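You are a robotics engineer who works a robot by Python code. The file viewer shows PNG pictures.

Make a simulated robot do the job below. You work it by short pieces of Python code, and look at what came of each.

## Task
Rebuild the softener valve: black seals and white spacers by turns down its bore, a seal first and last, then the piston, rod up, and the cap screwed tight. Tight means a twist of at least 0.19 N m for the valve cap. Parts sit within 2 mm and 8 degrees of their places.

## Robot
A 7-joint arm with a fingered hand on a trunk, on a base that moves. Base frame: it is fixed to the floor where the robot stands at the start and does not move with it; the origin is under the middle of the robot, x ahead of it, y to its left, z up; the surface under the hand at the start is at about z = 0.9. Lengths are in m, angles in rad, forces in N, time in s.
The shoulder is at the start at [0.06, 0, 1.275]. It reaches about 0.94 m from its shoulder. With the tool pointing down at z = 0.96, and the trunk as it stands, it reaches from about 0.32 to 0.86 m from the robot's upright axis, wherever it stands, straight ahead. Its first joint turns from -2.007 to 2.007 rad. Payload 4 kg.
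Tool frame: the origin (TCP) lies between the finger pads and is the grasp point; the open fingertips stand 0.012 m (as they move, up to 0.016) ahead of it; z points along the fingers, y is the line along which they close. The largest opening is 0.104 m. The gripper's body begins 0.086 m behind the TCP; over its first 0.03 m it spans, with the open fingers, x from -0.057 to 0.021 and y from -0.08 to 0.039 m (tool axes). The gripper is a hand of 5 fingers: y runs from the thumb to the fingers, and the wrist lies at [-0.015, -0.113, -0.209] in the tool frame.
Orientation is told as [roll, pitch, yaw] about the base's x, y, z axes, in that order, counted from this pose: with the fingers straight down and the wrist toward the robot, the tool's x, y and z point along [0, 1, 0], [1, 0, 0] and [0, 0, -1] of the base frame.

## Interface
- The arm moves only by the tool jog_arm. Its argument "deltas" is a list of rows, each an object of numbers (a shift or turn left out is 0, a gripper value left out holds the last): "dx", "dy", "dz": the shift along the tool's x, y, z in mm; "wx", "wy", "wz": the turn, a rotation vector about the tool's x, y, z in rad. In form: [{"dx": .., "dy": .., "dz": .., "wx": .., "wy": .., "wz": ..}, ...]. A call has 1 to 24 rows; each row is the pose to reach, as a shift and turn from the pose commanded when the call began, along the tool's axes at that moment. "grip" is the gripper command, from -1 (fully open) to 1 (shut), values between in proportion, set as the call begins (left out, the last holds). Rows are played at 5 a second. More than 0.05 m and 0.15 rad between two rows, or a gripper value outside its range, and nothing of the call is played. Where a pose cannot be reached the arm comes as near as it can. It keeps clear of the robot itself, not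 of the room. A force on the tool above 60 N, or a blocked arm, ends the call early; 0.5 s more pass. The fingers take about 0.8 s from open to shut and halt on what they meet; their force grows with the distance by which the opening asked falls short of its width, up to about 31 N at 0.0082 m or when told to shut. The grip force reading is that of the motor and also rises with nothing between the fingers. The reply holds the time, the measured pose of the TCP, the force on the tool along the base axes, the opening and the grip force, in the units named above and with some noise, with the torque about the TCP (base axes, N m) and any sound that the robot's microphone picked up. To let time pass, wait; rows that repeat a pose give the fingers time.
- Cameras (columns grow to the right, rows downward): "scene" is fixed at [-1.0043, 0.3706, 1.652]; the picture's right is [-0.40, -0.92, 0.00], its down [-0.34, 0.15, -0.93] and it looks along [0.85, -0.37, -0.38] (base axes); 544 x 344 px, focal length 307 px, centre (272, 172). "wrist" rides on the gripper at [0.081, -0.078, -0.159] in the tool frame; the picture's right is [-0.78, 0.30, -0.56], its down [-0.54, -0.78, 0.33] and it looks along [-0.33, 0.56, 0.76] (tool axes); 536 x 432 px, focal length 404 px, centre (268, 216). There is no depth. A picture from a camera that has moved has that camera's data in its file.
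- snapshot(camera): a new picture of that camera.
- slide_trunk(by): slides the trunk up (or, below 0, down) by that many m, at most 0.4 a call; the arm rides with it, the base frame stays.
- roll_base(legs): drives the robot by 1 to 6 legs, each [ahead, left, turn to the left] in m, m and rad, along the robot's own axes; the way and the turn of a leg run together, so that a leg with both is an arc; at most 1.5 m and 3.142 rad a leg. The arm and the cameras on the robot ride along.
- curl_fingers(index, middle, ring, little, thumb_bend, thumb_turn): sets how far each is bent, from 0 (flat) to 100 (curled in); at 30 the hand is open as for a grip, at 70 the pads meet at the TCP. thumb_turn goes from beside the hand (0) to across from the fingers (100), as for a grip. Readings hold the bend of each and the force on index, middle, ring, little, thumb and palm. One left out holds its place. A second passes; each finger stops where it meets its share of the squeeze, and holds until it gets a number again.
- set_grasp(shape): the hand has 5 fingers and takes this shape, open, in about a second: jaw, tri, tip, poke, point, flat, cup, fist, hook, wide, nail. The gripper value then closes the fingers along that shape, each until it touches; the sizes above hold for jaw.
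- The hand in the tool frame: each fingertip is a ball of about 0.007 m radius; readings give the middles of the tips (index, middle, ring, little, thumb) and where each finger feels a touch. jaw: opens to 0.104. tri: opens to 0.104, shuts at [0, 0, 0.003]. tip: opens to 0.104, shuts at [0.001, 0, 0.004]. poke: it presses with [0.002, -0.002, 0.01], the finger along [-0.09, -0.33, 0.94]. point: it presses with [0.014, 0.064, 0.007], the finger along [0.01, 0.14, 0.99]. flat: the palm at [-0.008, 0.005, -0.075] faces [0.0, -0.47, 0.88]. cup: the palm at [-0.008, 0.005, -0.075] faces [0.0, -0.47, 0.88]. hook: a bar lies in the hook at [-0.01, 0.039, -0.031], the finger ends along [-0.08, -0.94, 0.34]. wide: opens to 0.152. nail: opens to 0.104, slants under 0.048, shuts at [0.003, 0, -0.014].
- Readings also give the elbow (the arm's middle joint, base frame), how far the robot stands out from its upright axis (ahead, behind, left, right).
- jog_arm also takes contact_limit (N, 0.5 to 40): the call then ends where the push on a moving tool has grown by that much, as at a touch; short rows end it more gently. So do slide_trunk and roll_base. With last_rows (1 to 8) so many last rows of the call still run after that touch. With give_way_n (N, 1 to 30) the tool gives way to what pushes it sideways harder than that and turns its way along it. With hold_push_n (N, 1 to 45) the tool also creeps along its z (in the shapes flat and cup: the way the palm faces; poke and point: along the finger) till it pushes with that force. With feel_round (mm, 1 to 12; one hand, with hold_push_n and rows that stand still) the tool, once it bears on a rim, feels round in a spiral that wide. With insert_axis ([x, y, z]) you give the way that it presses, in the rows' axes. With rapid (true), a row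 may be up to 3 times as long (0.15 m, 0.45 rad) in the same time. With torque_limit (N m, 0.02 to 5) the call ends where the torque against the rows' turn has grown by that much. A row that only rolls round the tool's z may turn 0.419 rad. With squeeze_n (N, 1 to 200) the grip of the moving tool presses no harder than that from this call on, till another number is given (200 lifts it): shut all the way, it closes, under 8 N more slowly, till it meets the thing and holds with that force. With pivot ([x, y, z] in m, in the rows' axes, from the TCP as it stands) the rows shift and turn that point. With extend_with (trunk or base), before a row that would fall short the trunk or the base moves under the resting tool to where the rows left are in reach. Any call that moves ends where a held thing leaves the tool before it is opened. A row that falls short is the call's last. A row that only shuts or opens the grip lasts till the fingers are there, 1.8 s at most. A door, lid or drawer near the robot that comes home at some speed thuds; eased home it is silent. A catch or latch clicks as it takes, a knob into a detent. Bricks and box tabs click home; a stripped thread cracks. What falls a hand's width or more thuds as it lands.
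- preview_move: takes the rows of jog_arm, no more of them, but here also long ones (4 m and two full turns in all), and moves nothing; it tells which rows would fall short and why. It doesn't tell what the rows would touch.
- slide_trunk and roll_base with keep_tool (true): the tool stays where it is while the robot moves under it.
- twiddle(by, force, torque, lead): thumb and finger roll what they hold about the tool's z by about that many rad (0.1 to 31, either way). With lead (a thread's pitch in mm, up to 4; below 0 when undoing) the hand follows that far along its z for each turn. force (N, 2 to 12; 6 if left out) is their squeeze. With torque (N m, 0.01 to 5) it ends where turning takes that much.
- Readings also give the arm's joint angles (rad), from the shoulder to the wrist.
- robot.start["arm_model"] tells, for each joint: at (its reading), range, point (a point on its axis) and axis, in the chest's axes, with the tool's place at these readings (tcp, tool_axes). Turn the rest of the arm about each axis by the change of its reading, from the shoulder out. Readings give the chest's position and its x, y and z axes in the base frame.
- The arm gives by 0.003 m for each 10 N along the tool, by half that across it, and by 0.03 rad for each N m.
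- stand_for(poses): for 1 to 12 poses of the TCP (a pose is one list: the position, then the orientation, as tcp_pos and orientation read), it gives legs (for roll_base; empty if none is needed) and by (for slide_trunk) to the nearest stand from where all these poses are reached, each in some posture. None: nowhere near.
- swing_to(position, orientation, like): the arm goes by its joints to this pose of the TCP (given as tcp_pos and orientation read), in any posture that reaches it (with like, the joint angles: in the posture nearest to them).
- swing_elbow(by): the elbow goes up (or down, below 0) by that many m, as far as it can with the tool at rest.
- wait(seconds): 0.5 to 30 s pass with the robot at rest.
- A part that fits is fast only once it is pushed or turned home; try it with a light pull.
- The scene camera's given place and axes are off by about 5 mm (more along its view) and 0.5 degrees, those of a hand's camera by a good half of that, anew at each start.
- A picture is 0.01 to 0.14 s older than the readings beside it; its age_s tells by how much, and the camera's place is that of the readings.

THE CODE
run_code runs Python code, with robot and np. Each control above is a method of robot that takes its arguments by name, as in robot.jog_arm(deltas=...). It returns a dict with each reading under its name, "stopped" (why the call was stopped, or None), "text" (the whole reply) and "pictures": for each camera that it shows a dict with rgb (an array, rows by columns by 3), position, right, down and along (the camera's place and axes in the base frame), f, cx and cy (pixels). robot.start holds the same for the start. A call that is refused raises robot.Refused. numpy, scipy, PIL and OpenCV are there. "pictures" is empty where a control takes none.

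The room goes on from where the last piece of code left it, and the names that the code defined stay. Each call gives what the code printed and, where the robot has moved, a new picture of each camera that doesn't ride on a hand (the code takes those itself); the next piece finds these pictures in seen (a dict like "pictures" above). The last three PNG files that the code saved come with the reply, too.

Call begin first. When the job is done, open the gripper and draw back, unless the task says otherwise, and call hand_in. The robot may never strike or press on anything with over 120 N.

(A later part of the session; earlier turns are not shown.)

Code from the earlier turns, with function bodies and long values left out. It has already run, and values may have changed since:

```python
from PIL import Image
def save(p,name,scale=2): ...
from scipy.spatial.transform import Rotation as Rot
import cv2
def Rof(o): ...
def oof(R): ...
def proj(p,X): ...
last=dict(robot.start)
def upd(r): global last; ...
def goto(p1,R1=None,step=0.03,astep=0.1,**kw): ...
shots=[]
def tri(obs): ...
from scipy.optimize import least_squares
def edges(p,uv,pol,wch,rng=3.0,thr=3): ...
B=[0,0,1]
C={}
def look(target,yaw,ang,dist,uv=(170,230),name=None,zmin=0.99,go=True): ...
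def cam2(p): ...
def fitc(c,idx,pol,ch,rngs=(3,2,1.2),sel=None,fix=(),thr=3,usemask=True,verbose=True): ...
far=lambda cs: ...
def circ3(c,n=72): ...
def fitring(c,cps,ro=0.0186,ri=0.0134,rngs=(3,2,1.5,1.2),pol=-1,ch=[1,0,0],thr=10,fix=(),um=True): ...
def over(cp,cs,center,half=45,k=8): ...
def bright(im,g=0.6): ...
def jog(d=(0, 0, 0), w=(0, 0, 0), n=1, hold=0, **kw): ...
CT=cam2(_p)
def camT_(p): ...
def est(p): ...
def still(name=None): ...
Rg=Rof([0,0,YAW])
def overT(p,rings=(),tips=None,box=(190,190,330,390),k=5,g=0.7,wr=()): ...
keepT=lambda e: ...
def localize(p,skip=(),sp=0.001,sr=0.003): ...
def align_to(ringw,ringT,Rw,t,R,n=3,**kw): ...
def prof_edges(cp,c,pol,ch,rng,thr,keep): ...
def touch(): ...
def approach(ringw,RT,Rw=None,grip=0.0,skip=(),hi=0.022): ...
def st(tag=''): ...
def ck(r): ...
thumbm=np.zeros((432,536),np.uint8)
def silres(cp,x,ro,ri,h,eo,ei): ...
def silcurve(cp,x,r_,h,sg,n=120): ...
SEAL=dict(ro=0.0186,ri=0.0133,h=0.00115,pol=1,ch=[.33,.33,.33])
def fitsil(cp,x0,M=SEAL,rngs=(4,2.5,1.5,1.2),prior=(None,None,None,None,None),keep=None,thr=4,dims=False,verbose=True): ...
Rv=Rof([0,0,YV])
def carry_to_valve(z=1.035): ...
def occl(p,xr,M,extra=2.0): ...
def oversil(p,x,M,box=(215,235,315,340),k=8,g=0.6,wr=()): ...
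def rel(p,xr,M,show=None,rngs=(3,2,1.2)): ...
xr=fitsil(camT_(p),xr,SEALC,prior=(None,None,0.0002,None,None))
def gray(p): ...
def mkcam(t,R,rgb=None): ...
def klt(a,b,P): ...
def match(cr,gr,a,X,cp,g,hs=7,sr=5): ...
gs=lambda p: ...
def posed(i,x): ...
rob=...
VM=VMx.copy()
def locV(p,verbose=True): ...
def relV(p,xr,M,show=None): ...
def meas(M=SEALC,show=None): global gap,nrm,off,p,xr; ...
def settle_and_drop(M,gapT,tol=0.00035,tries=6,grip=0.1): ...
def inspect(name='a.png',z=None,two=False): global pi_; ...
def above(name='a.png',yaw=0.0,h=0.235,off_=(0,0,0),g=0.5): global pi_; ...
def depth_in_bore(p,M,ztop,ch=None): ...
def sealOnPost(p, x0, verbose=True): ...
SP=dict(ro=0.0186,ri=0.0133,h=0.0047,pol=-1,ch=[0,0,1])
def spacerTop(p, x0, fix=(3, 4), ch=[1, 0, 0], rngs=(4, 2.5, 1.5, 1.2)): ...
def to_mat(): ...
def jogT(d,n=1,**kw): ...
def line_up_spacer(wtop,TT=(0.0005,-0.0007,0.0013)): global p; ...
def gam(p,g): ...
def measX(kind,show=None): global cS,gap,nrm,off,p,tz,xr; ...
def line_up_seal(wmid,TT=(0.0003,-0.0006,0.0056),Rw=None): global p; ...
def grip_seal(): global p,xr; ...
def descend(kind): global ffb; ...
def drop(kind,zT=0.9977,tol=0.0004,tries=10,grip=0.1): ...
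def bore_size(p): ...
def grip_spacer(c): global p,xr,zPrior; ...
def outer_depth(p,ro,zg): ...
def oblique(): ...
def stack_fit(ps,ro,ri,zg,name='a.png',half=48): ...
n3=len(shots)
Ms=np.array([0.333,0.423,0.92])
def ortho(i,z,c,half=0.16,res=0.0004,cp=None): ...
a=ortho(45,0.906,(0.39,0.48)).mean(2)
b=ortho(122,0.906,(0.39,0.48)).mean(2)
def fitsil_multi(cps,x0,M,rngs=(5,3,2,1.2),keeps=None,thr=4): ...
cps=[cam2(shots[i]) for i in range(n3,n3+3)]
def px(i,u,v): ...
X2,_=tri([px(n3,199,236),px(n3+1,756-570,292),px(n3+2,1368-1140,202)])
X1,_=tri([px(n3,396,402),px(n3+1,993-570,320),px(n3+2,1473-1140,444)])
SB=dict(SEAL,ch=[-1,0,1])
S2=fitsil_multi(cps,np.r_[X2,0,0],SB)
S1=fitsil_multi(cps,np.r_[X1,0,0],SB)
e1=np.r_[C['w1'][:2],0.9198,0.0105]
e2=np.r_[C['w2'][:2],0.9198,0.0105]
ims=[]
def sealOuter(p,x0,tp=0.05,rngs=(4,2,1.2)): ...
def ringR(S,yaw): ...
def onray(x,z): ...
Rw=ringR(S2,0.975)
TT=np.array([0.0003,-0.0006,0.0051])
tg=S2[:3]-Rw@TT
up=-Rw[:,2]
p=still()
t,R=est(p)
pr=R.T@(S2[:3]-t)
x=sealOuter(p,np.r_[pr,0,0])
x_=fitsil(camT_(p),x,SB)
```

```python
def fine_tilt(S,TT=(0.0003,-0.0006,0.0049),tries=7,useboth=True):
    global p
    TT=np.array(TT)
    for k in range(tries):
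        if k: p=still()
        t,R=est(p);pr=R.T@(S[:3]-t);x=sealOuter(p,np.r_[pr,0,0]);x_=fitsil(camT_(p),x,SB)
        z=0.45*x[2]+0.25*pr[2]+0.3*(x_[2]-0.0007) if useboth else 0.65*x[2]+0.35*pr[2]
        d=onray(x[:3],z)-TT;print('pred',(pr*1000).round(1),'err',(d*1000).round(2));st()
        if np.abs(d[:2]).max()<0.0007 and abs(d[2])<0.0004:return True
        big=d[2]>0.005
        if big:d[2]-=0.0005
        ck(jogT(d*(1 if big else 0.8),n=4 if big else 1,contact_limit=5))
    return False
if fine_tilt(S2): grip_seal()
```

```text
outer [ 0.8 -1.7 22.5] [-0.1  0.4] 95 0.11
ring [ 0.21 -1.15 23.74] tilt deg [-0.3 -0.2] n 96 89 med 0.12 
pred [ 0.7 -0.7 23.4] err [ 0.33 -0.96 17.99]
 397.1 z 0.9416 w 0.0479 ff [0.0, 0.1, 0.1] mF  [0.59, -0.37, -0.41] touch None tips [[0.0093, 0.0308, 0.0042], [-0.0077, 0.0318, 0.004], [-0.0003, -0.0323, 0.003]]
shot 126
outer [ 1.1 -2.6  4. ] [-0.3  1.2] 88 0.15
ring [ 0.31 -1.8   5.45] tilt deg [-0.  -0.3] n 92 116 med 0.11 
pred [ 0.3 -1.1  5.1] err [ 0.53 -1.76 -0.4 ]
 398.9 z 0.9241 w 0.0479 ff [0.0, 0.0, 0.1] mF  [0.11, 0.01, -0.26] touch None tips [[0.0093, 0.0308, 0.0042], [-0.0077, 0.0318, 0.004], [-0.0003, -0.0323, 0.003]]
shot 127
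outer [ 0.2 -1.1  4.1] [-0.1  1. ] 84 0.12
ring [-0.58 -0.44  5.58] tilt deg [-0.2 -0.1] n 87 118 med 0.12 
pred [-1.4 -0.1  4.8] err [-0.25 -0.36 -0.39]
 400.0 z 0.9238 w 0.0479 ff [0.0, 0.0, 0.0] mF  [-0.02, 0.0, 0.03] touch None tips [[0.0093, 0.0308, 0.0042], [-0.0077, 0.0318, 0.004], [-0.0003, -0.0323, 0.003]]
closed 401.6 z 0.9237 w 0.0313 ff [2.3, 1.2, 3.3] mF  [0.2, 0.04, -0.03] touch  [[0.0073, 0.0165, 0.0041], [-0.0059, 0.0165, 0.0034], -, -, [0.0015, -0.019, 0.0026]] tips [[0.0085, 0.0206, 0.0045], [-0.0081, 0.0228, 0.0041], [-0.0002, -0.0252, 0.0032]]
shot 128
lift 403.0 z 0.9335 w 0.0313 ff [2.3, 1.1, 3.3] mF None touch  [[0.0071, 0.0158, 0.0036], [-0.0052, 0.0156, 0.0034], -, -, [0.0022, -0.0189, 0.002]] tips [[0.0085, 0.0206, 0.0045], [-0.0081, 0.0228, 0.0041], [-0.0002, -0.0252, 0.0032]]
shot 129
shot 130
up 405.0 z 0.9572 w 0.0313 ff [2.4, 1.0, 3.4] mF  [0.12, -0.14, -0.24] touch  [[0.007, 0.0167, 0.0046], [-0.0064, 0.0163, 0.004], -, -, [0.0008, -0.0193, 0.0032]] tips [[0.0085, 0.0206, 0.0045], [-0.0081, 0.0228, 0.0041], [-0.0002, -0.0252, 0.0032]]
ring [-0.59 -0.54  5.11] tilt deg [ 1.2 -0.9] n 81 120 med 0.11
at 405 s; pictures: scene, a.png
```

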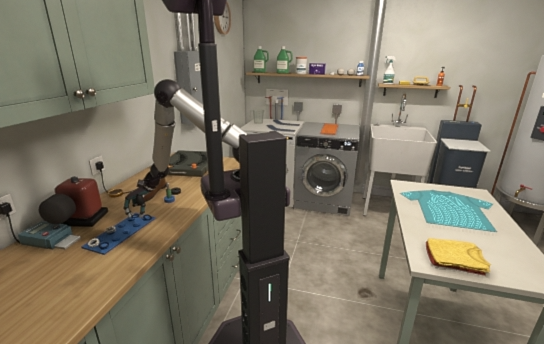

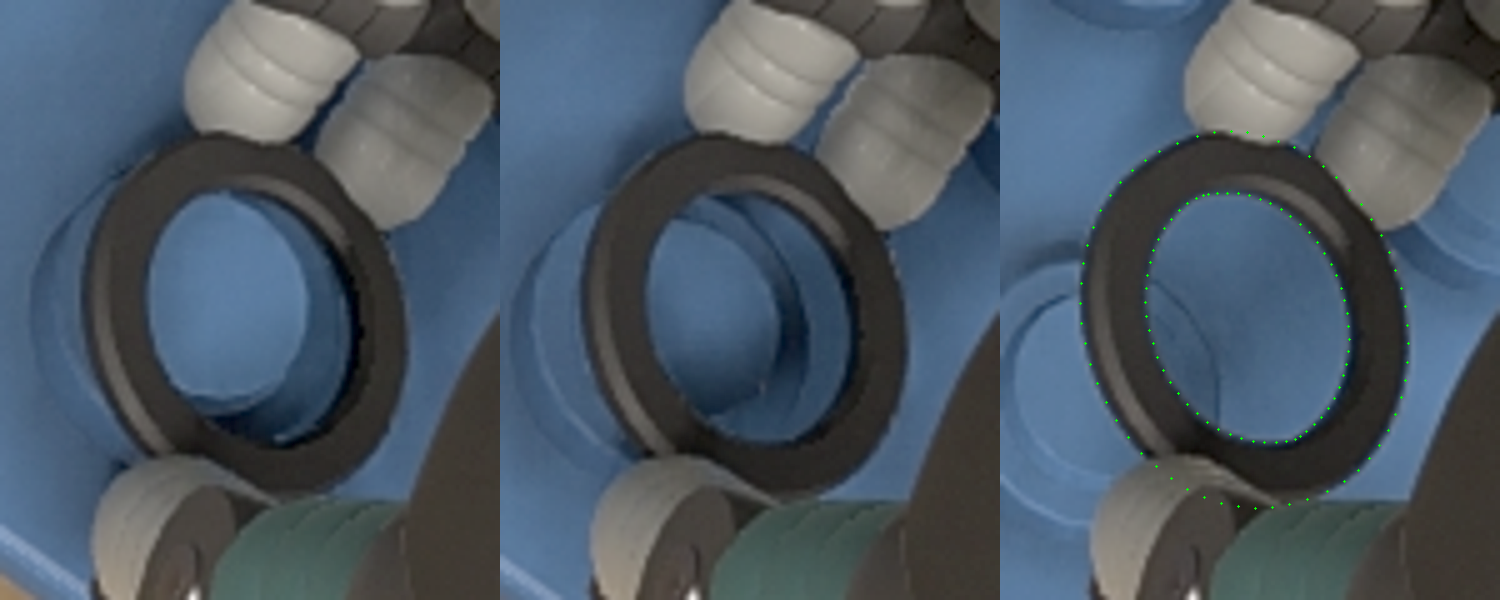

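```python
carry_to_valve();descend('seal');print(last['joint angles'],last['elbow'])
ok=drop('seal')
if ok:
    above('c.png',g=0.55);outer_depth(pi_,0.0185,0.950)
```

```text
shot 131
ring [-0.12 -0.49  5.02] tilt deg [0.7 0.4] n 72 120 med 0.13 
locV n 64 dx [-0.1  0.  -0.  -0.2  0.   0.5] med 0.08
tool [ 0.6993 -0.0014  1.0367] OFFSET mm [1.1 1.3] by edges [1.1  1.21] 76 gap mm 47.36 tilt [ 0.5 -0.8]
shot 132
ring [-0.46 -0.13  5.68] tilt deg [1.  0.5] n 56 120 med 0.12 
locV n 63 dx [-0.7 -1.1  0.5  0.7  0.5 -0.6] med 0.05
tool [0.7018 0.0007 1.0082] OFFSET mm [-1.71 -0.46] by edges [-1.76 -0.41] 71 gap mm 18.16 tilt [ 0.8 -0.9]
shot 133
ring [-0.61 -0.26  6.  ] tilt deg [2.2 2.1] n 55 113 med 0.11 
locV n 63 dx [-0.4  0.2 -0.1  1.   0.4  0.6] med 0.06
tool [0.6998 0.0003 0.9995] OFFSET mm [0.39 0.1 ] by edges [0.71 0.23] 36 gap mm 9.18 tilt [ 2.  -2.5]
 418.1 z 0.9997 w 0.0303 ff [2.3, 1.1, 3.1] mF  [-0.04, -0.3, 0.03] touch  [[0.0076, 0.0163, 0.0036], [-0.0063, 0.0165, 0.0039], -, -, [0.0012, -0.0192, 0.0028]] tips [[0.0088, 0.0202, 0.0042], [-0.0081, 0.0228, 0.0041], [0.0, -0.0251, 0.003]]
[0.281, 1.031, 0.38, 1.429, 1.805, -0.208, -2.068] [0.3507, -0.0805, 1.4605]
shot 134
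ring [-0.61 -0.25  6.  ] tilt deg [2.3 2.2] n 57 116 med 0.12 
locV n 63 dx [ 0.5  0.7 -0.  -0.1  0.7  0.9] med 0.06
tool [ 0.7007 -0.0004  0.9988] OFFSET mm [-0.51  0.78] by edges [-0.21  0.81] 29 gap mm 8.43 tilt [ 2.1 -2.6]
 419.2 z 0.9987 w 0.0303 ff [2.3, 1.3, 3.3] mF  [-0.08, 0.28, 0.03] touch  [[0.0066, 0.0161, 0.0044], [-0.006, 0.0163, 0.0048], -, -, [0.0009, -0.0191, 0.0022]] tips [[0.0088, 0.0202, 0.0042], [-0.0081, 0.0228, 0.0041], [0.0, -0.0251, 0.003]]
shot 135
ring [-1.11 -0.03  6.49] tilt deg [ 2.1 -0.9] n 47 104 med 0.12 
locV n 62 dx [-0.6 -0.5 -0.2  0.7 -0.5 -0.1] med 0.06
tool [0.7001 0.0008 0.997 ] OFFSET mm [-0.14  0.09] by edges [0.04 0.17] 20 gap mm 6.15 tilt [1.9 0.5]
 420.3 z 0.9971 w 0.0293 ff [1.7, 1.5, 3.3] mF  [0.12, 0.03, -0.05] touch  [[0.0068, 0.016, 0.0037], [-0.007, 0.0166, 0.0041], -, -, [0.0016, -0.0186, 0.0031]] tips [[0.009, 0.0209, 0.0045], [-0.0092, 0.0212, 0.0042], [0.0, -0.0251, 0.003]]
RELEASED []
t 425.5 pos [0.7342, -0.0532, 1.0367] ori [0.156, 0.258, 0.02] F [0.3, 0.9, -0.4] M [0.03, -0.03, -0.01] w 0.0469 gf 0.0 ff [0.1, 0.0, 0.0, 0.0, 0.0, 0.1] stop None
shot 136
top ring: depth mm 34.0 xy [ 0.1 -0.3] 120 0.1
at 425 s; pictures: scene, a.png, b.png, c.png
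```

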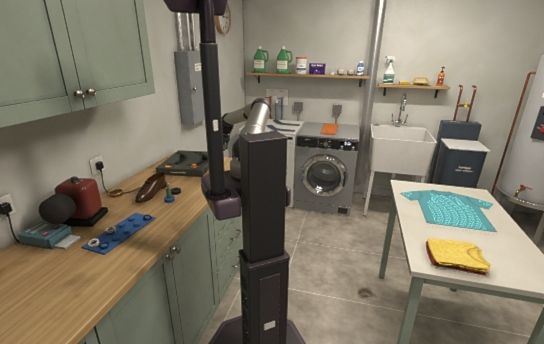

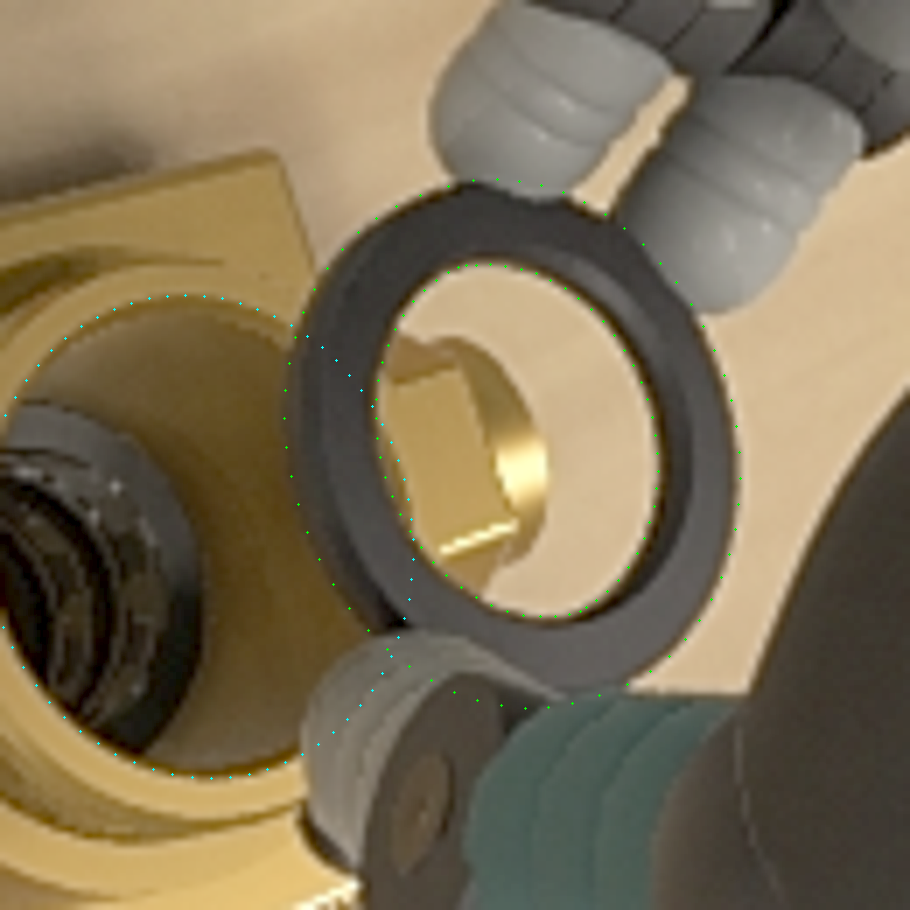

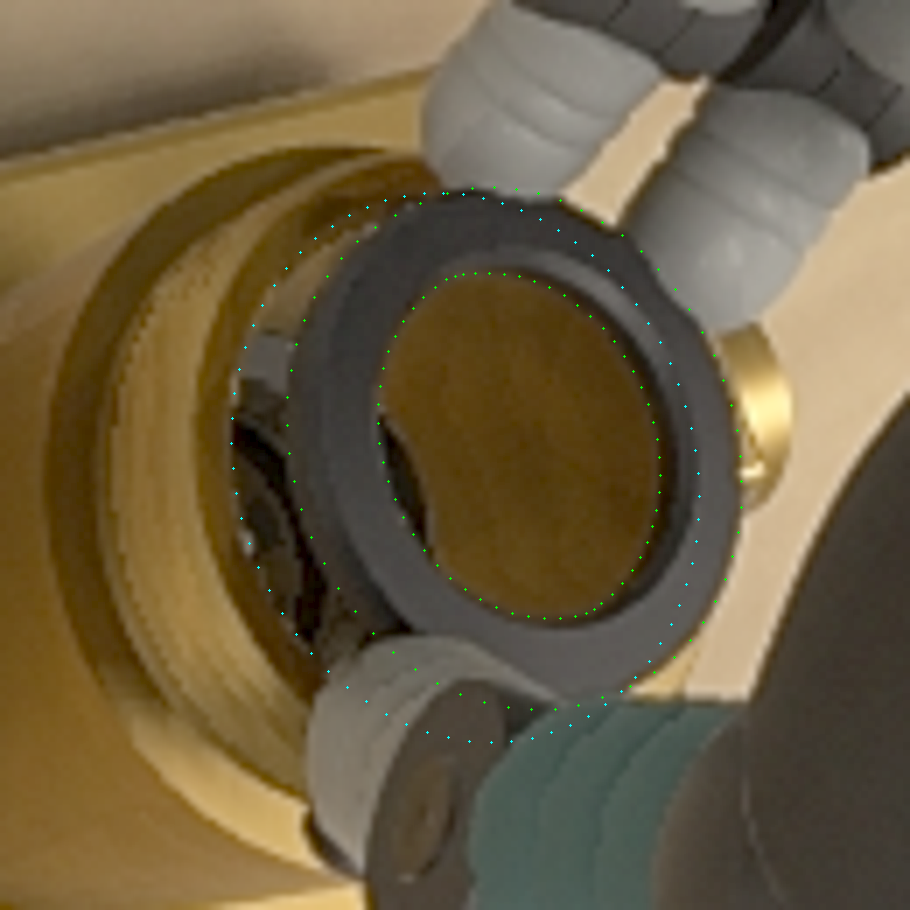

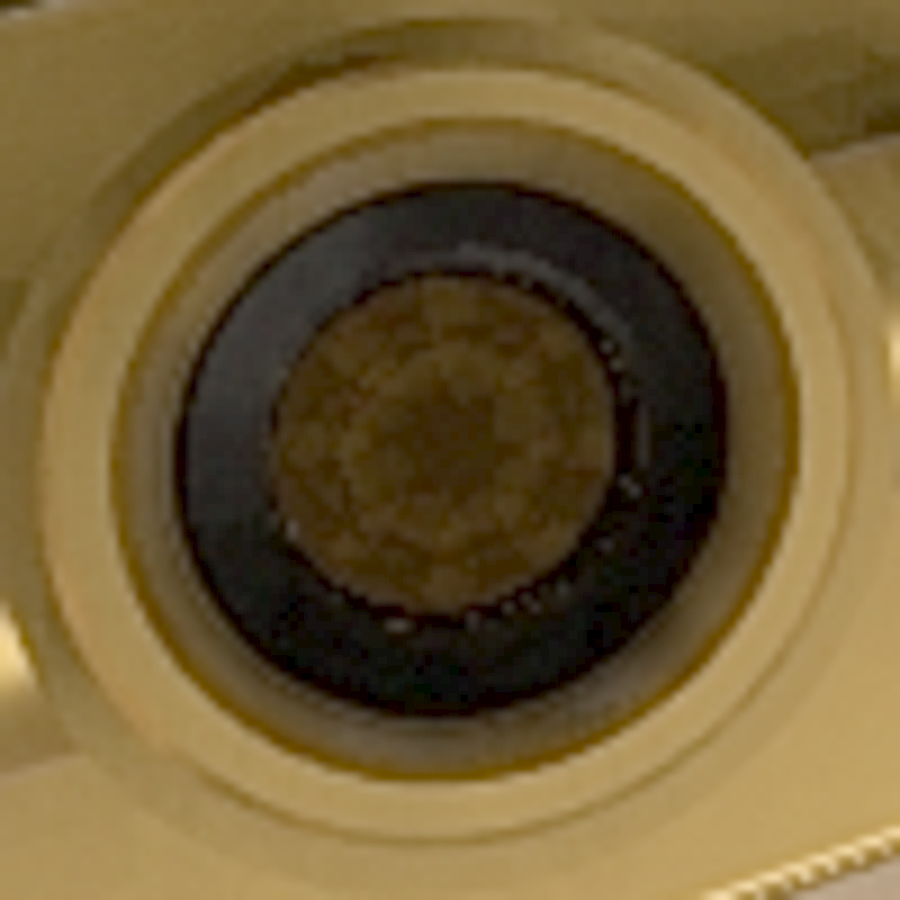

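```python
goto([0.60,0.05,1.08],Rof([0,0,0.2]));upd(robot.swing_elbow(by=0.3))
to_mat();n4=len(shots)
Mw=np.array([0.208,0.582,0.92])
for yaw,uv,d in((0.8,(170,250),0.27),(0.35,(190,250),0.27),(1.3,(150,250),0.27)): look(Mw,yaw,0,d,uv=uv,zmin=0.98);print(last['joint angles'],last['elbow'])
cps=[cam2(shots[i]) for i in range(n4,n4+3)]
W4=fitring([0.2223,0.6002,0.9227,-0.15,-0.2],cps,rngs=(6,3,2,1.2),um=False)
P5=fitc([0.1892,0.5615,0.9198,0.0105],range(n4,n4+3),-1,B,rngs=(5,2,1.2),usemask=False)
S5=fitc([*P5[:2],0.9193,0.0186],range(n4,n4+3),1,B,sel=far,rngs=(5,2,1.2),usemask=False)
ims=[bright(over(cp,[np.r_[W4[:3],0.0186,W4[3:]],P5,S5],Mw,half=95,k=3),0.7) for cp in cps]
Image.fromarray(np.hstack(ims)).save('a.png');save(shots[n4],'b.png')
```

```text
t 436.3 pos [0.2104, 0.5358, 1.0046] ori [0.004, -0.002, 0.804] F [0.7, 1.3, 0.5] M [0.01, -0.02, 0.0] w 0.0469 gf 0.1 ff [0.1, 0.1, 0.0, 0.1, 0.0, 0.0] stop None
shot 137
[-1.761, 0.922, -0.496, 1.737, 2.426, -0.045, -1.688] [0.0044, 0.2748, 1.493]
t 438.7 pos [0.1807, 0.5493, 0.998] ori [0.0, -0.005, 0.357] F [-0.7, 0.5, 0.3] M [0.02, 0.0, -0.02] w 0.0469 gf 0.2 ff [0.1, 0.0, 0.0, 0.1, 0.0, 0.1] stop None
shot 138
[-1.689, 0.953, -0.222, 1.557, 2.285, -0.579, -1.199] [0.0283, 0.2831, 1.4843]
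t 441.8 pos [0.2399, 0.5456, 1.0068] ori [-0.003, 0.003, 1.292] F [-0.7, 0.3, 0.0] M [-0.05, -0.03, 0.01] w 0.0469 gf 0.1 ff [0.0, 0.0, 0.1, 0.0, 0.0, 0.0] stop None
shot 139
[-1.646, 0.969, -0.599, 1.693, 1.895, 0.408, -1.628] [0.038, 0.2864, 1.48]
[ 0.2223  0.6012  0.9219 -0.1419 -0.1975] 0.25 182
[0.1895 0.5625 0.9185 0.0106] med 0.21 177
[0.1894 0.5628 0.9181 0.0189] med 0.15 85
at 442 s; pictures: scene, a.png, b.png
```

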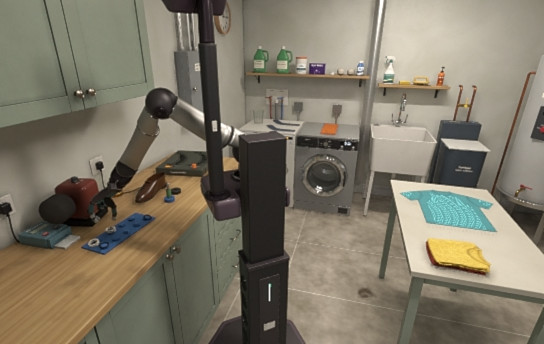

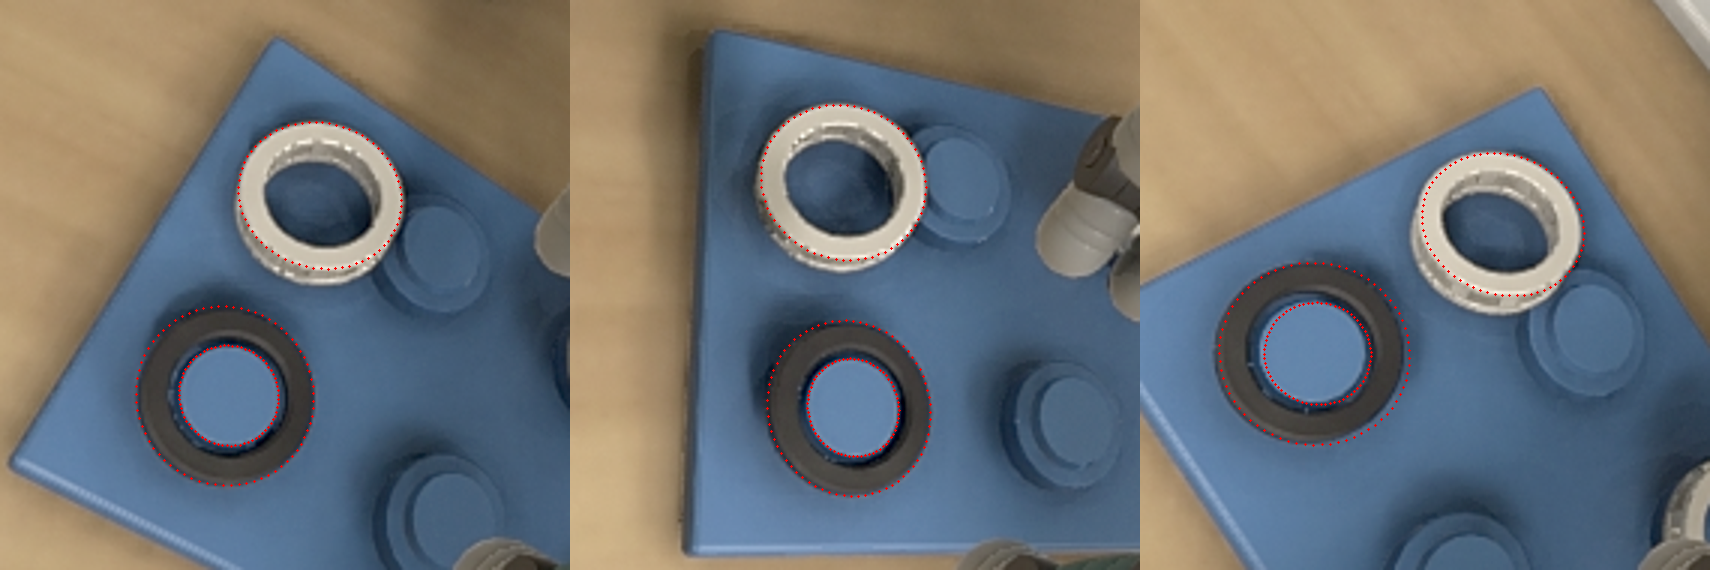

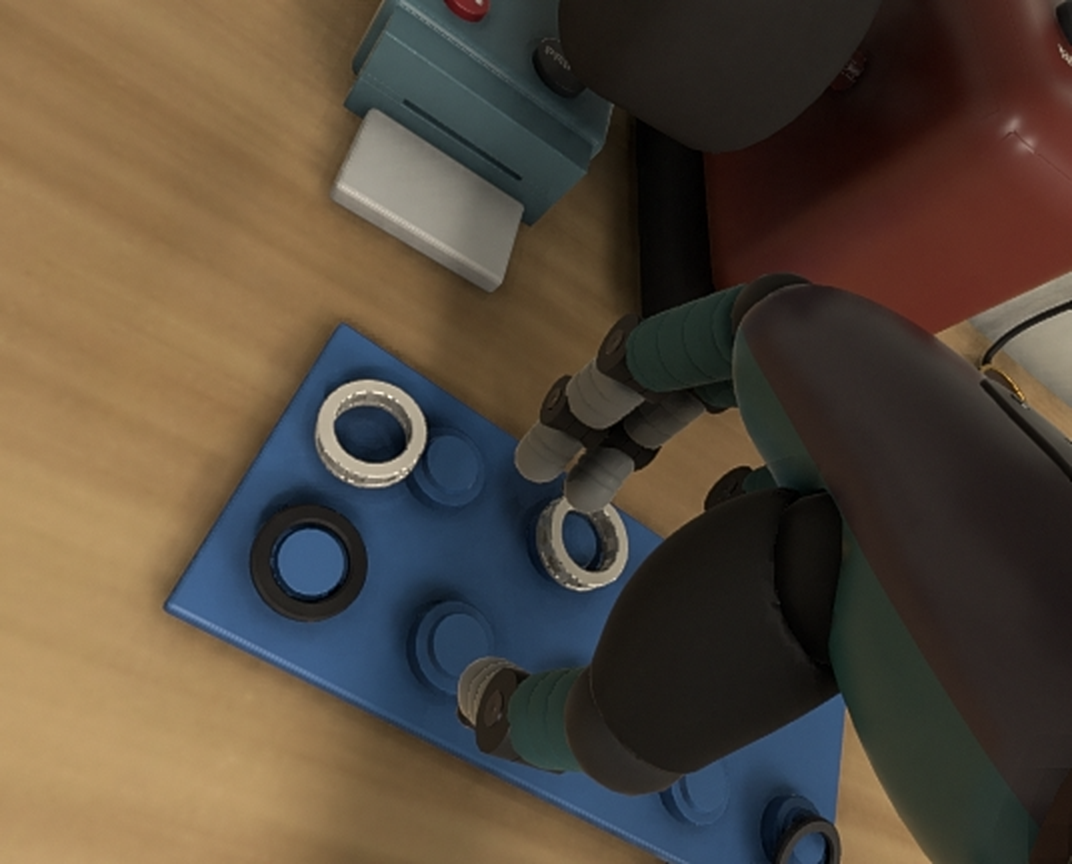

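```python
goto([0.26,0.52,1.0],Rg)
c=line_up_spacer(np.array([0.2935,0.5408,0.9266]),TT=(-0.0004,-0.0003,0.0014));print(last['joint angles'],last['elbow'])
grip_spacer(c)
Image.fromarray(oversil(p,xr,SP,box=(215,225,315,345),k=7,g=.8)).save('a.png')
```

```text
shot 140
spacer top [-0.15  2.13 24.39] [0. 0.] [53, 43, 46] 0.13
pred [-0.8  1.1 24.7] [-0.0001 -0.0028  0.7989]
shot 141
spacer top [ 1.04 -1.54  0.84] [0. 0.] [44, 55, 37] 0.11
pred [ 0.3 -2.   0.9] [-0.0007 -0.0021  0.7999]
shot 142
spacer top [-0.08 -1.07  2.12] [0. 0.] [43, 57, 34] 0.12
pred [-1.6 -1.6  2.9] [ 0.0001 -0.0014  0.8009]
shot 143
spacer top [-0.82 -0.06  1.46] [0. 0.] [38, 56, 31] 0.11
pred [-1.6 -0.9  2. ] [-0.0006 -0.0012  0.8003]
[-1.635, 1.194, -0.583, 1.56, 2.142, 0.14, -1.372] [0.0369, 0.3237, 1.4075]
closed 453.1 z 0.9295 w 0.03 ff [0.9, 2.6, 3.6] mF  [0.0, 0.11, 0.37] touch  [[0.0066, 0.0159, 0.0034], [-0.0058, 0.0175, 0.0036], -, -, [0.0006, -0.0196, 0.0035]] tips [[0.0097, 0.0207, 0.0038], [-0.0091, 0.0215, 0.0032], [0.0003, -0.0251, 0.0038]]
shot 144
spacer top [-0.01 -1.74  1.05] [2.  0.3] [37, 57, 36] 0.16
shot 145
up 456.3 z 0.9599 w 0.0307 ff [0.8, 2.5, 3.6] mF  [0.25, 0.36, 0.1] touch  [[0.0061, 0.0145, 0.0039], [-0.0065, 0.0162, 0.0032], -, -, [-0.0003, -0.0191, 0.0028]] tips [[0.0097, 0.0207, 0.0038], [-0.0091, 0.0215, 0.0032], [0.0003, -0.0251, 0.0038]]
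spacer top [-0.04 -2.04  0.45] [ 1.7 -0.4] [27, 55, 35] 0.17
zPrior 0.005489900681756614
at 456 s; pictures: scene, a.png
```

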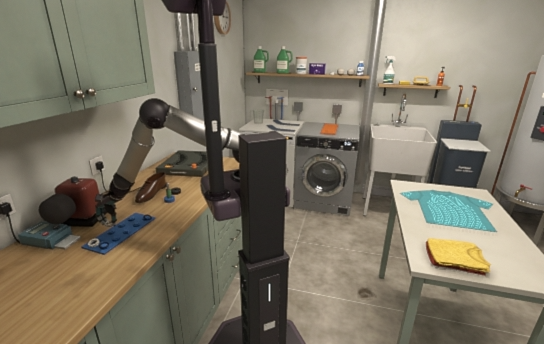

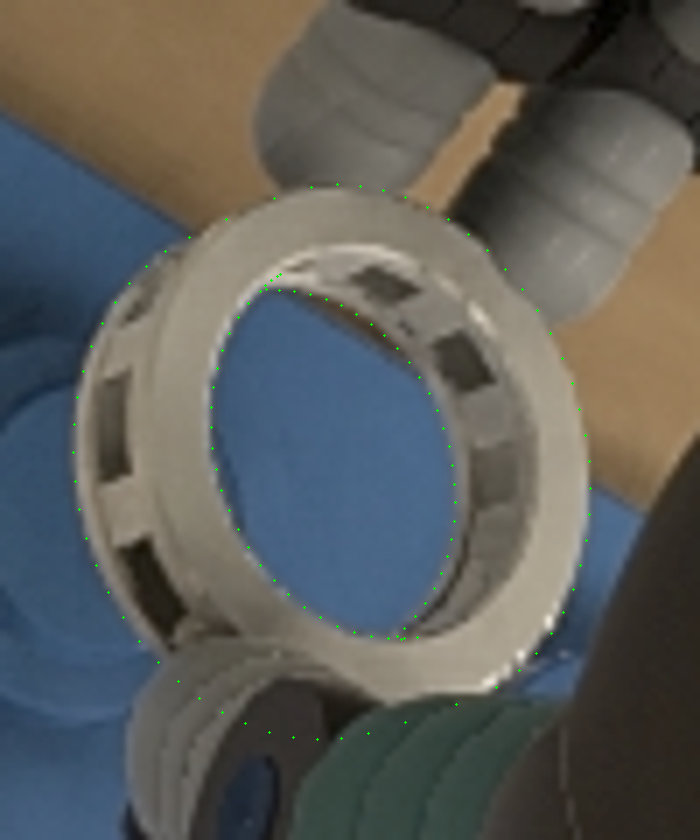

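```python
carry_to_valve();descend('spacer');print(last['joint angles'],last['elbow'])
ok=drop('spacer')
if ok:
    above('c.png',g=0.7);outer_depth(pi_,0.0186,0.960);ptop=pi_
    ob_=oblique();stack_fit([ptop]+ob_,0.0186,0.0133,0.9605)
```

```text
shot 146
ring [-0.42 -2.25  5.49] tilt deg [ 3.6 -2.2] n 63 53 med 0.26 
locV n 66 dx [-0.9 -0.1 -0.1 -0.4 -0.4  0.4] med 0.08
tool [ 0.6996 -0.0023  1.0325] OFFSET mm [2.56 2.54] by edges [2.62 2.42] 76 gap mm 42.68 tilt [3.8 2.4]
shot 147
ring [-0.12 -1.75  5.55] tilt deg [ 1.8 -0.7] n 63 77 med 0.18 
locV n 61 dx [-0.8 -0.9 -0.1  0.2 -0.4 -0.6] med 0.09
tool [0.7021 0.0006 1.0087] OFFSET mm [-0.79 -0.9 ] by edges [-0.93 -0.87] 65 gap mm 18.71 tilt [-2.  -1.7]
shot 148
ring [-0.15 -1.71  5.59] tilt deg [ 1.3 -0.7] n 62 95 med 0.13 
locV n 59 dx [-1.1 -0.7  0.3 -0.  -0.6  0.2] med 0.1
tool [ 0.7014 -0.0001  0.9996] OFFSET mm [-0.08 -0.11] by edges [-0.16 -0.04] 32 gap mm 9.54 tilt [-2.5 -1.7]
 471.1 z 0.9992 w 0.0307 ff [0.9, 2.4, 3.5] mF  [0.0, 0.22, 0.45] touch  [[0.0058, 0.0161, 0.0036], [-0.0065, 0.017, 0.0037], -, -, [-0.0005, -0.0186, 0.0028]] tips [[0.0097, 0.0207, 0.0038], [-0.0091, 0.0215, 0.0032], [0.0003, -0.0251, 0.0038]]
[-0.532, 1.265, -0.942, 1.47, 1.991, 0.644, -1.306] [0.3473, 0.1671, 1.3846]
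shot 149
ring [-0.15 -1.71  5.58] tilt deg [ 1.2 -0.7] n 62 94 med 0.13 
locV n 58 dx [-0.3 -0.6 -0.1 -1.   0.2  0.2] med 0.1
tool [ 0.7016 -0.0006  0.9983] OFFSET mm [-0.34  0.35] by edges [-0.33  0.37] 32 gap mm 8.33 tilt [-2.5 -1.6]
 472.3 z 0.9977 w 0.0307 ff [0.8, 2.5, 3.4] mF  [-0.09, 0.32, 0.03] touch  [[0.006, 0.0161, 0.0041], [-0.0057, 0.0169, 0.0041], -, -, [0.0001, -0.0189, 0.0026]] tips [[0.0097, 0.0207, 0.0038], [-0.0091, 0.0215, 0.0032], [0.0003, -0.0251, 0.0038]]
shot 150
ring [-0.13 -1.68  5.58] tilt deg [ 1.3 -0.6] n 60 94 med 0.13 
locV n 59 dx [-1.1  0.2  0.   0.  -1.  -0.1] med 0.11
tool [0.7005 0.0004 0.9975] OFFSET mm [ 0.72 -0.6 ] by edges [ 0.13 -0.9 ] 24 gap mm 7.46 tilt [-2.4 -1.8]
 473.3 z 0.9972 w 0.0307 ff [0.8, 2.6, 3.3] mF  [0.11, 0.1, 0.06] touch  [[0.006, 0.0161, 0.0043], [-0.0061, 0.017, 0.0043], -, -, [-0.0004, -0.0189, 0.0021]] tips [[0.0097, 0.0207, 0.0038], [-0.0091, 0.0215, 0.0032], [0.0003, -0.0251, 0.0038]]
shot 151
ring [-0.16 -1.7   5.58] tilt deg [ 1.2 -0.7] n 60 94 med 0.15 
locV n 58 dx [-0.2 -0.3 -0.4 -0.3 -0.1  0.2] med 0.09
tool [ 0.7009 -0.0005  0.9978] OFFSET mm [0.41 0.26] by edges [0.43 0.35] 29 gap mm 7.75 tilt [-2.4 -1.6]
 474.0 z 0.9973 w 0.0307 ff [0.9, 2.5, 3.5] mF  [-0.13, 0.33, 0.01] touch  [[0.0065, 0.0149, 0.0038], [-0.006, 0.0167, 0.0037], -, -, [0.0007, -0.0191, 0.0027]] tips [[0.0097, 0.0207, 0.0038], [-0.0091, 0.0215, 0.0032], [0.0003, -0.0251, 0.0038]]
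shot 152
ring [-0.15 -1.7   5.6 ] tilt deg [ 1.2 -0.6] n 61 94 med 0.14 
locV n 59 dx [ 0.  -0.8 -0.6 -0.6  0.   0.3] med 0.08
tool [ 0.7016 -0.0004  0.9979] OFFSET mm [-0.28  0.15] by edges [-0.27  0.18] 32 gap mm 7.93 tilt [-2.5 -1.7]
 474.9 z 0.9978 w 0.0307 ff [1.0, 2.6, 3.3] mF  [-0.21, 0.06, -0.13] touch  [[0.0055, 0.0157, 0.0033], [-0.0061, 0.017, 0.0043], -, -, [-0.0003, -0.0188, 0.0034]] tips [[0.0097, 0.0207, 0.0038], [-0.0091, 0.0215, 0.0032], [0.0003, -0.0251, 0.0038]]
RELEASED []
t 480.0 pos [0.7337, -0.0565, 1.0351] ori [0.157, 0.256, 0.016] F [0.6, -0.3, 0.5] M [-0.01, 0.01, -0.01] w 0.0467 gf 0.1 ff [0.1, 0.0, 0.0, 0.0, 0.0, 0.1] stop None
shot 153
numpy/_core/fromnumeric.py:3860: RuntimeWarning: Mean of empty slice.
  return _methods._mean(a, axis=axis, dtype=dtype,
numpy/_core/_methods.py:144: RuntimeWarning: invalid value encountered in scalar divide
  ret = ret.dtype.type(ret / rcount)
top ring: depth mm 24.3 xy [0. 0.] 0 nan
t 482.6 pos [0.7195, -0.0414, 1.064] ori [0.003, 0.0, 0.55] F [0.3, -0.5, -0.7] M [0.01, 0.0, 0.01] w 0.0467 gf 0.0 ff [0.0, 0.0, 0.1, 0.0, 0.0, 0.0] stop None
shot 154
t 486.3 pos [0.6623, -0.0327, 1.0648] ori [0.001, -0.002, -0.702] F [0.8, 0.3, 0.1] M [0.0, 0.0, -0.01] w 0.0467 gf 0.0 ff [0.0, 0.0, 0.0, 0.0, 0.0, 0.0] stop None
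shot 155
top face depth mm 20.8 xy [ 0. -0.] tilt [7.7 7.1] [0, 5, 6] 0.13
at 486 s; pictures: scene, b.png, c.png, a.png
```

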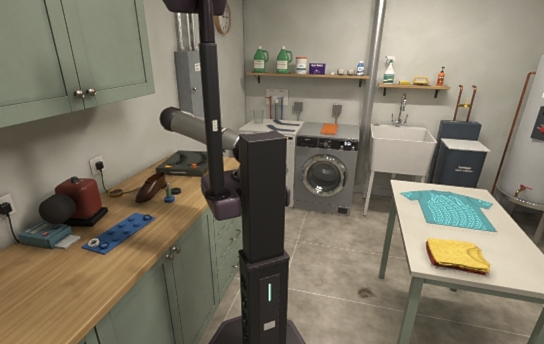

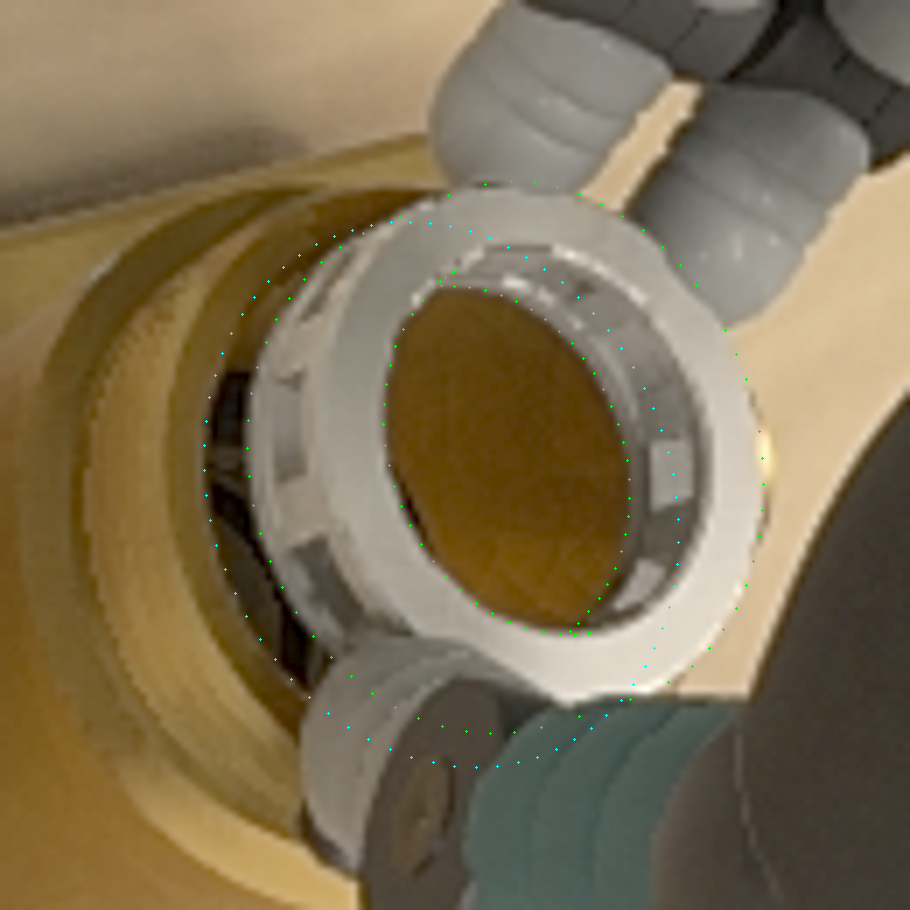

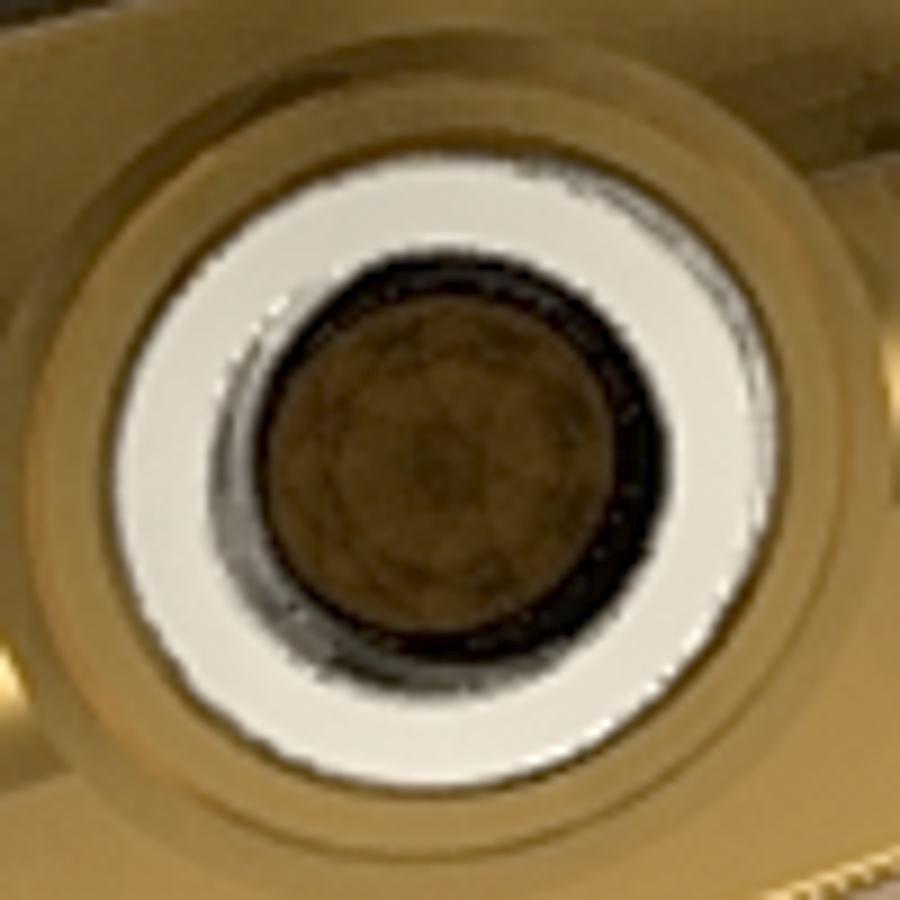

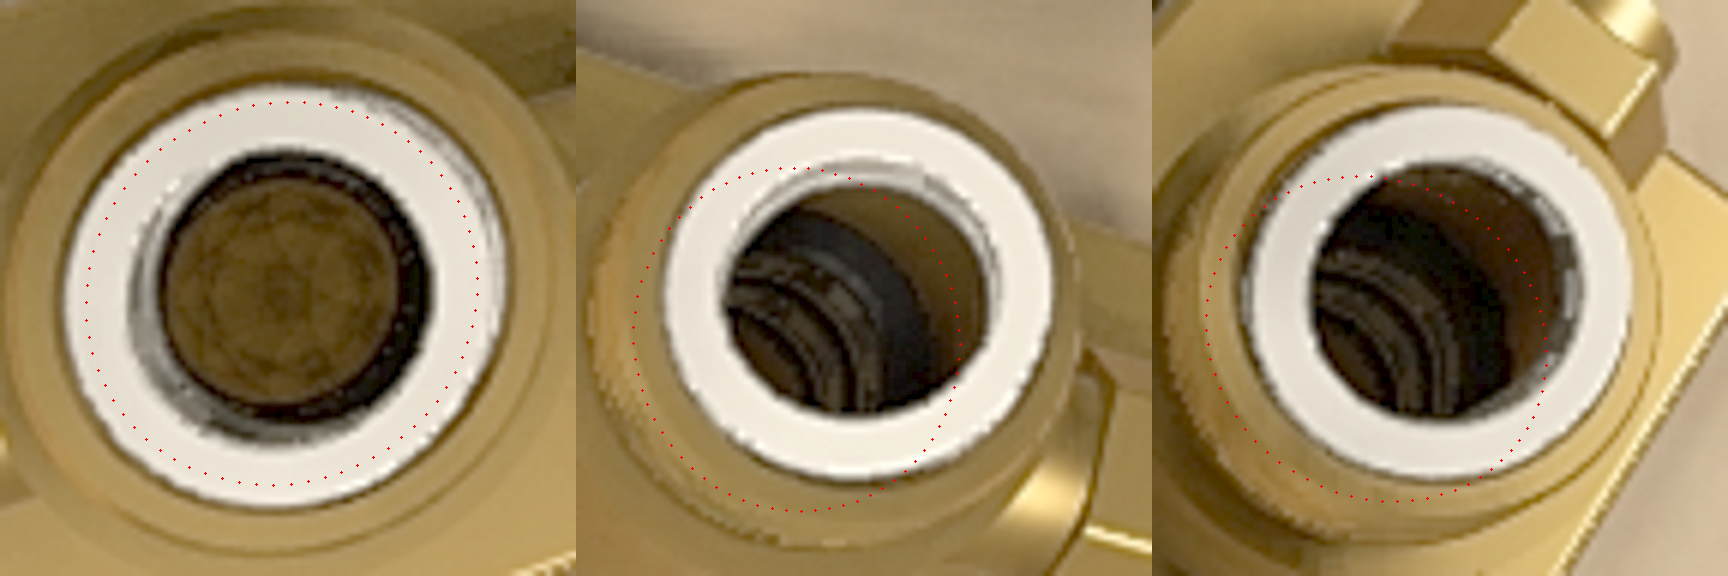

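```python
def cps_of(ps):
    out=[]
    for q in ps:
        cp=cam2(q);out.append(cp)
    return out
cps=cps_of([ptop]+ob_)
for r0 in ((0,0),(0.15,0),(0,-0.2),(-0.15,-0.15)):
    WJ=fitring([VM[0],VM[1],0.985,*r0],cps,rngs=(5,3,2,1.2),ch=[0,0,1],um=False)
nr=Rot.from_rotvec([WJ[3],WJ[4],0]).apply([0,0,1]);print('normal',nr,np.degrees(np.arccos(nr[2])))
Image.fromarray(np.hstack([bright(over(cp,[np.r_[WJ[:3],0.0186,WJ[3:]],np.r_[WJ[:3],0.0134,WJ[3:]],np.r_[VM[:3],.023]],VM[:3],half=48,k=6),0.8) for cp in cps])).save('a.png')
```

```text
[ 0.6985  0.0007  0.9893 -0.1495 -0.3119] 0.35 118
[ 0.6986 -0.      0.9857 -0.1308 -0.2378] 0.17 136
[ 0.6985  0.0007  0.9892 -0.1336 -0.3086] 0.36 121
[ 0.6986 -0.      0.9857 -0.1289 -0.2347] 0.16 140
normal [-0.2319  0.1274  0.9644] 15.342423969833208
at 486 s; pictures: a.png
```

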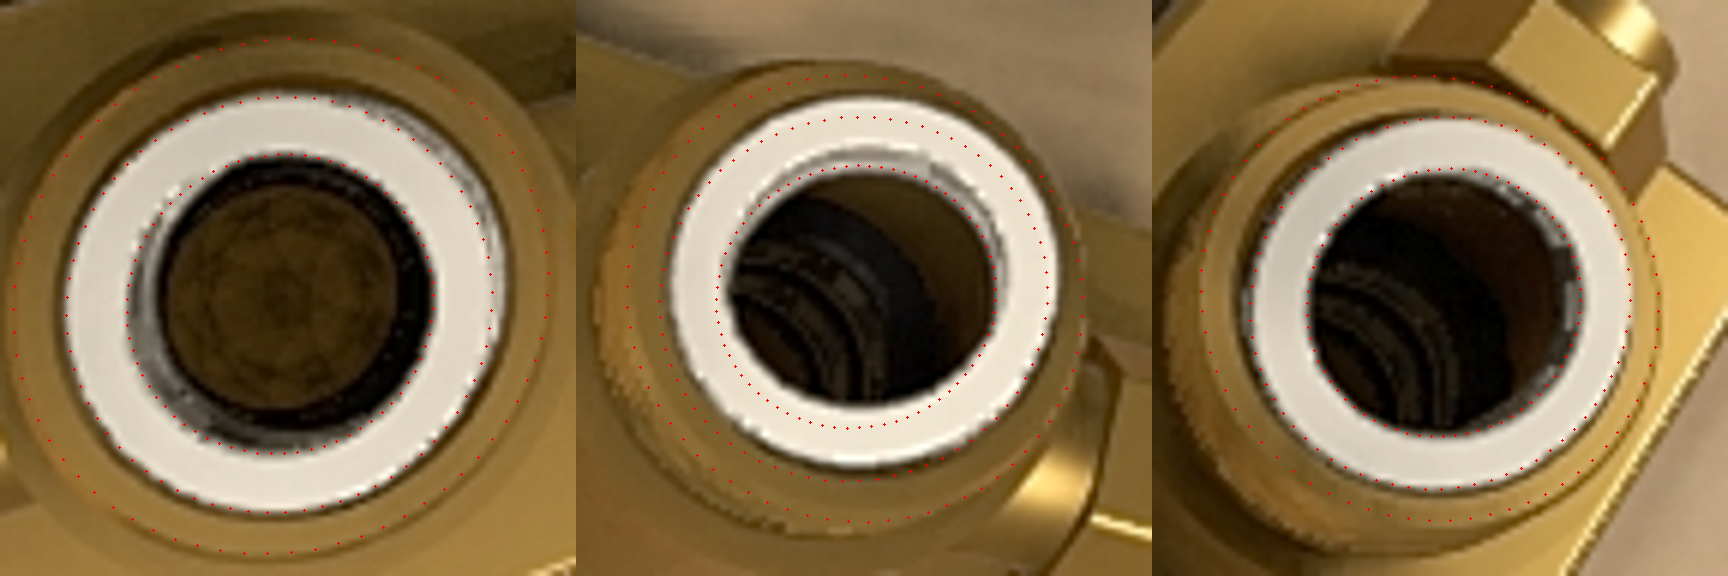

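```python
goto([0.66,-0.01,1.07],Rv);upd(robot.swing_elbow(by=0.3));print(last['joint angles'],last['elbow'])
r=upd(robot.set_grasp(shape='poke'));print(r['fingertips'],r['bend'])
hi=-nr[:2]/np.linalg.norm(nr[:2]);PP=np.r_[VM[:2]+hi*0.0142,0.990]
tip=np.array(r['fingertips'][0]);tg=PP+[0,0,0.007]-Rv@tip
goto(tg+[0,0,0.03],Rv);goto(tg+[0,0,0.008],Rv,step=0.008)
p=still();t,R=locV(p);tip=np.array(last['fingertips'][0]);print('tip',t+R@tip,'want',PP,last['fingertips'])
cp=mkcam(t,R,p['rgb']);im=overT(p,tips=[tip],box=(190,215,320,355),k=7,g=.8)
for q_ in (proj(cp,circ3(np.r_[WJ[:3],0.0186,WJ[3:]]))-[190,215])*7: cv2.circle(im,(int(q_[0]),int(q_[1])),1,(255,0,0),-1)
q_=(proj(cp,PP)-[190,215])*7;cv2.circle(im,(int(q_[0]),int(q_[1])),5,(0,0,255),-1)
Image.fromarray(im).save('a.png');save(p,'b.png')
```

```text
[-0.131, 0.785, -0.265, 1.607, 1.045, 0.216, -0.969] [0.3041, 0.0297, 1.5283]
[[0.0017, 0.0054, 0.006], [-0.0093, -0.0034, -0.0456], [-0.0249, -0.0046, -0.0516], [-0.0378, -0.0081, -0.0554], [0.0106, 0.0003, -0.0387]] [67.0, 91.0, 93.0, 92.0, 100.0, 94.0]
shot 156
locV n 63 dx [-0.1 -0.1  0.6 -1.2 -0.4  0.6] med 0.08
tip [ 0.7093 -0.0073  1.0076] want [ 0.7124 -0.007   0.99  ] [[0.0024, 0.0002, 0.0036], [-0.0087, -0.0032, -0.0471], [-0.025, -0.007, -0.055], [-0.0366, -0.0091, -0.0615], [0.006, -0.0035, -0.041]]
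at 496 s; pictures: scene, a.png, b.png
```

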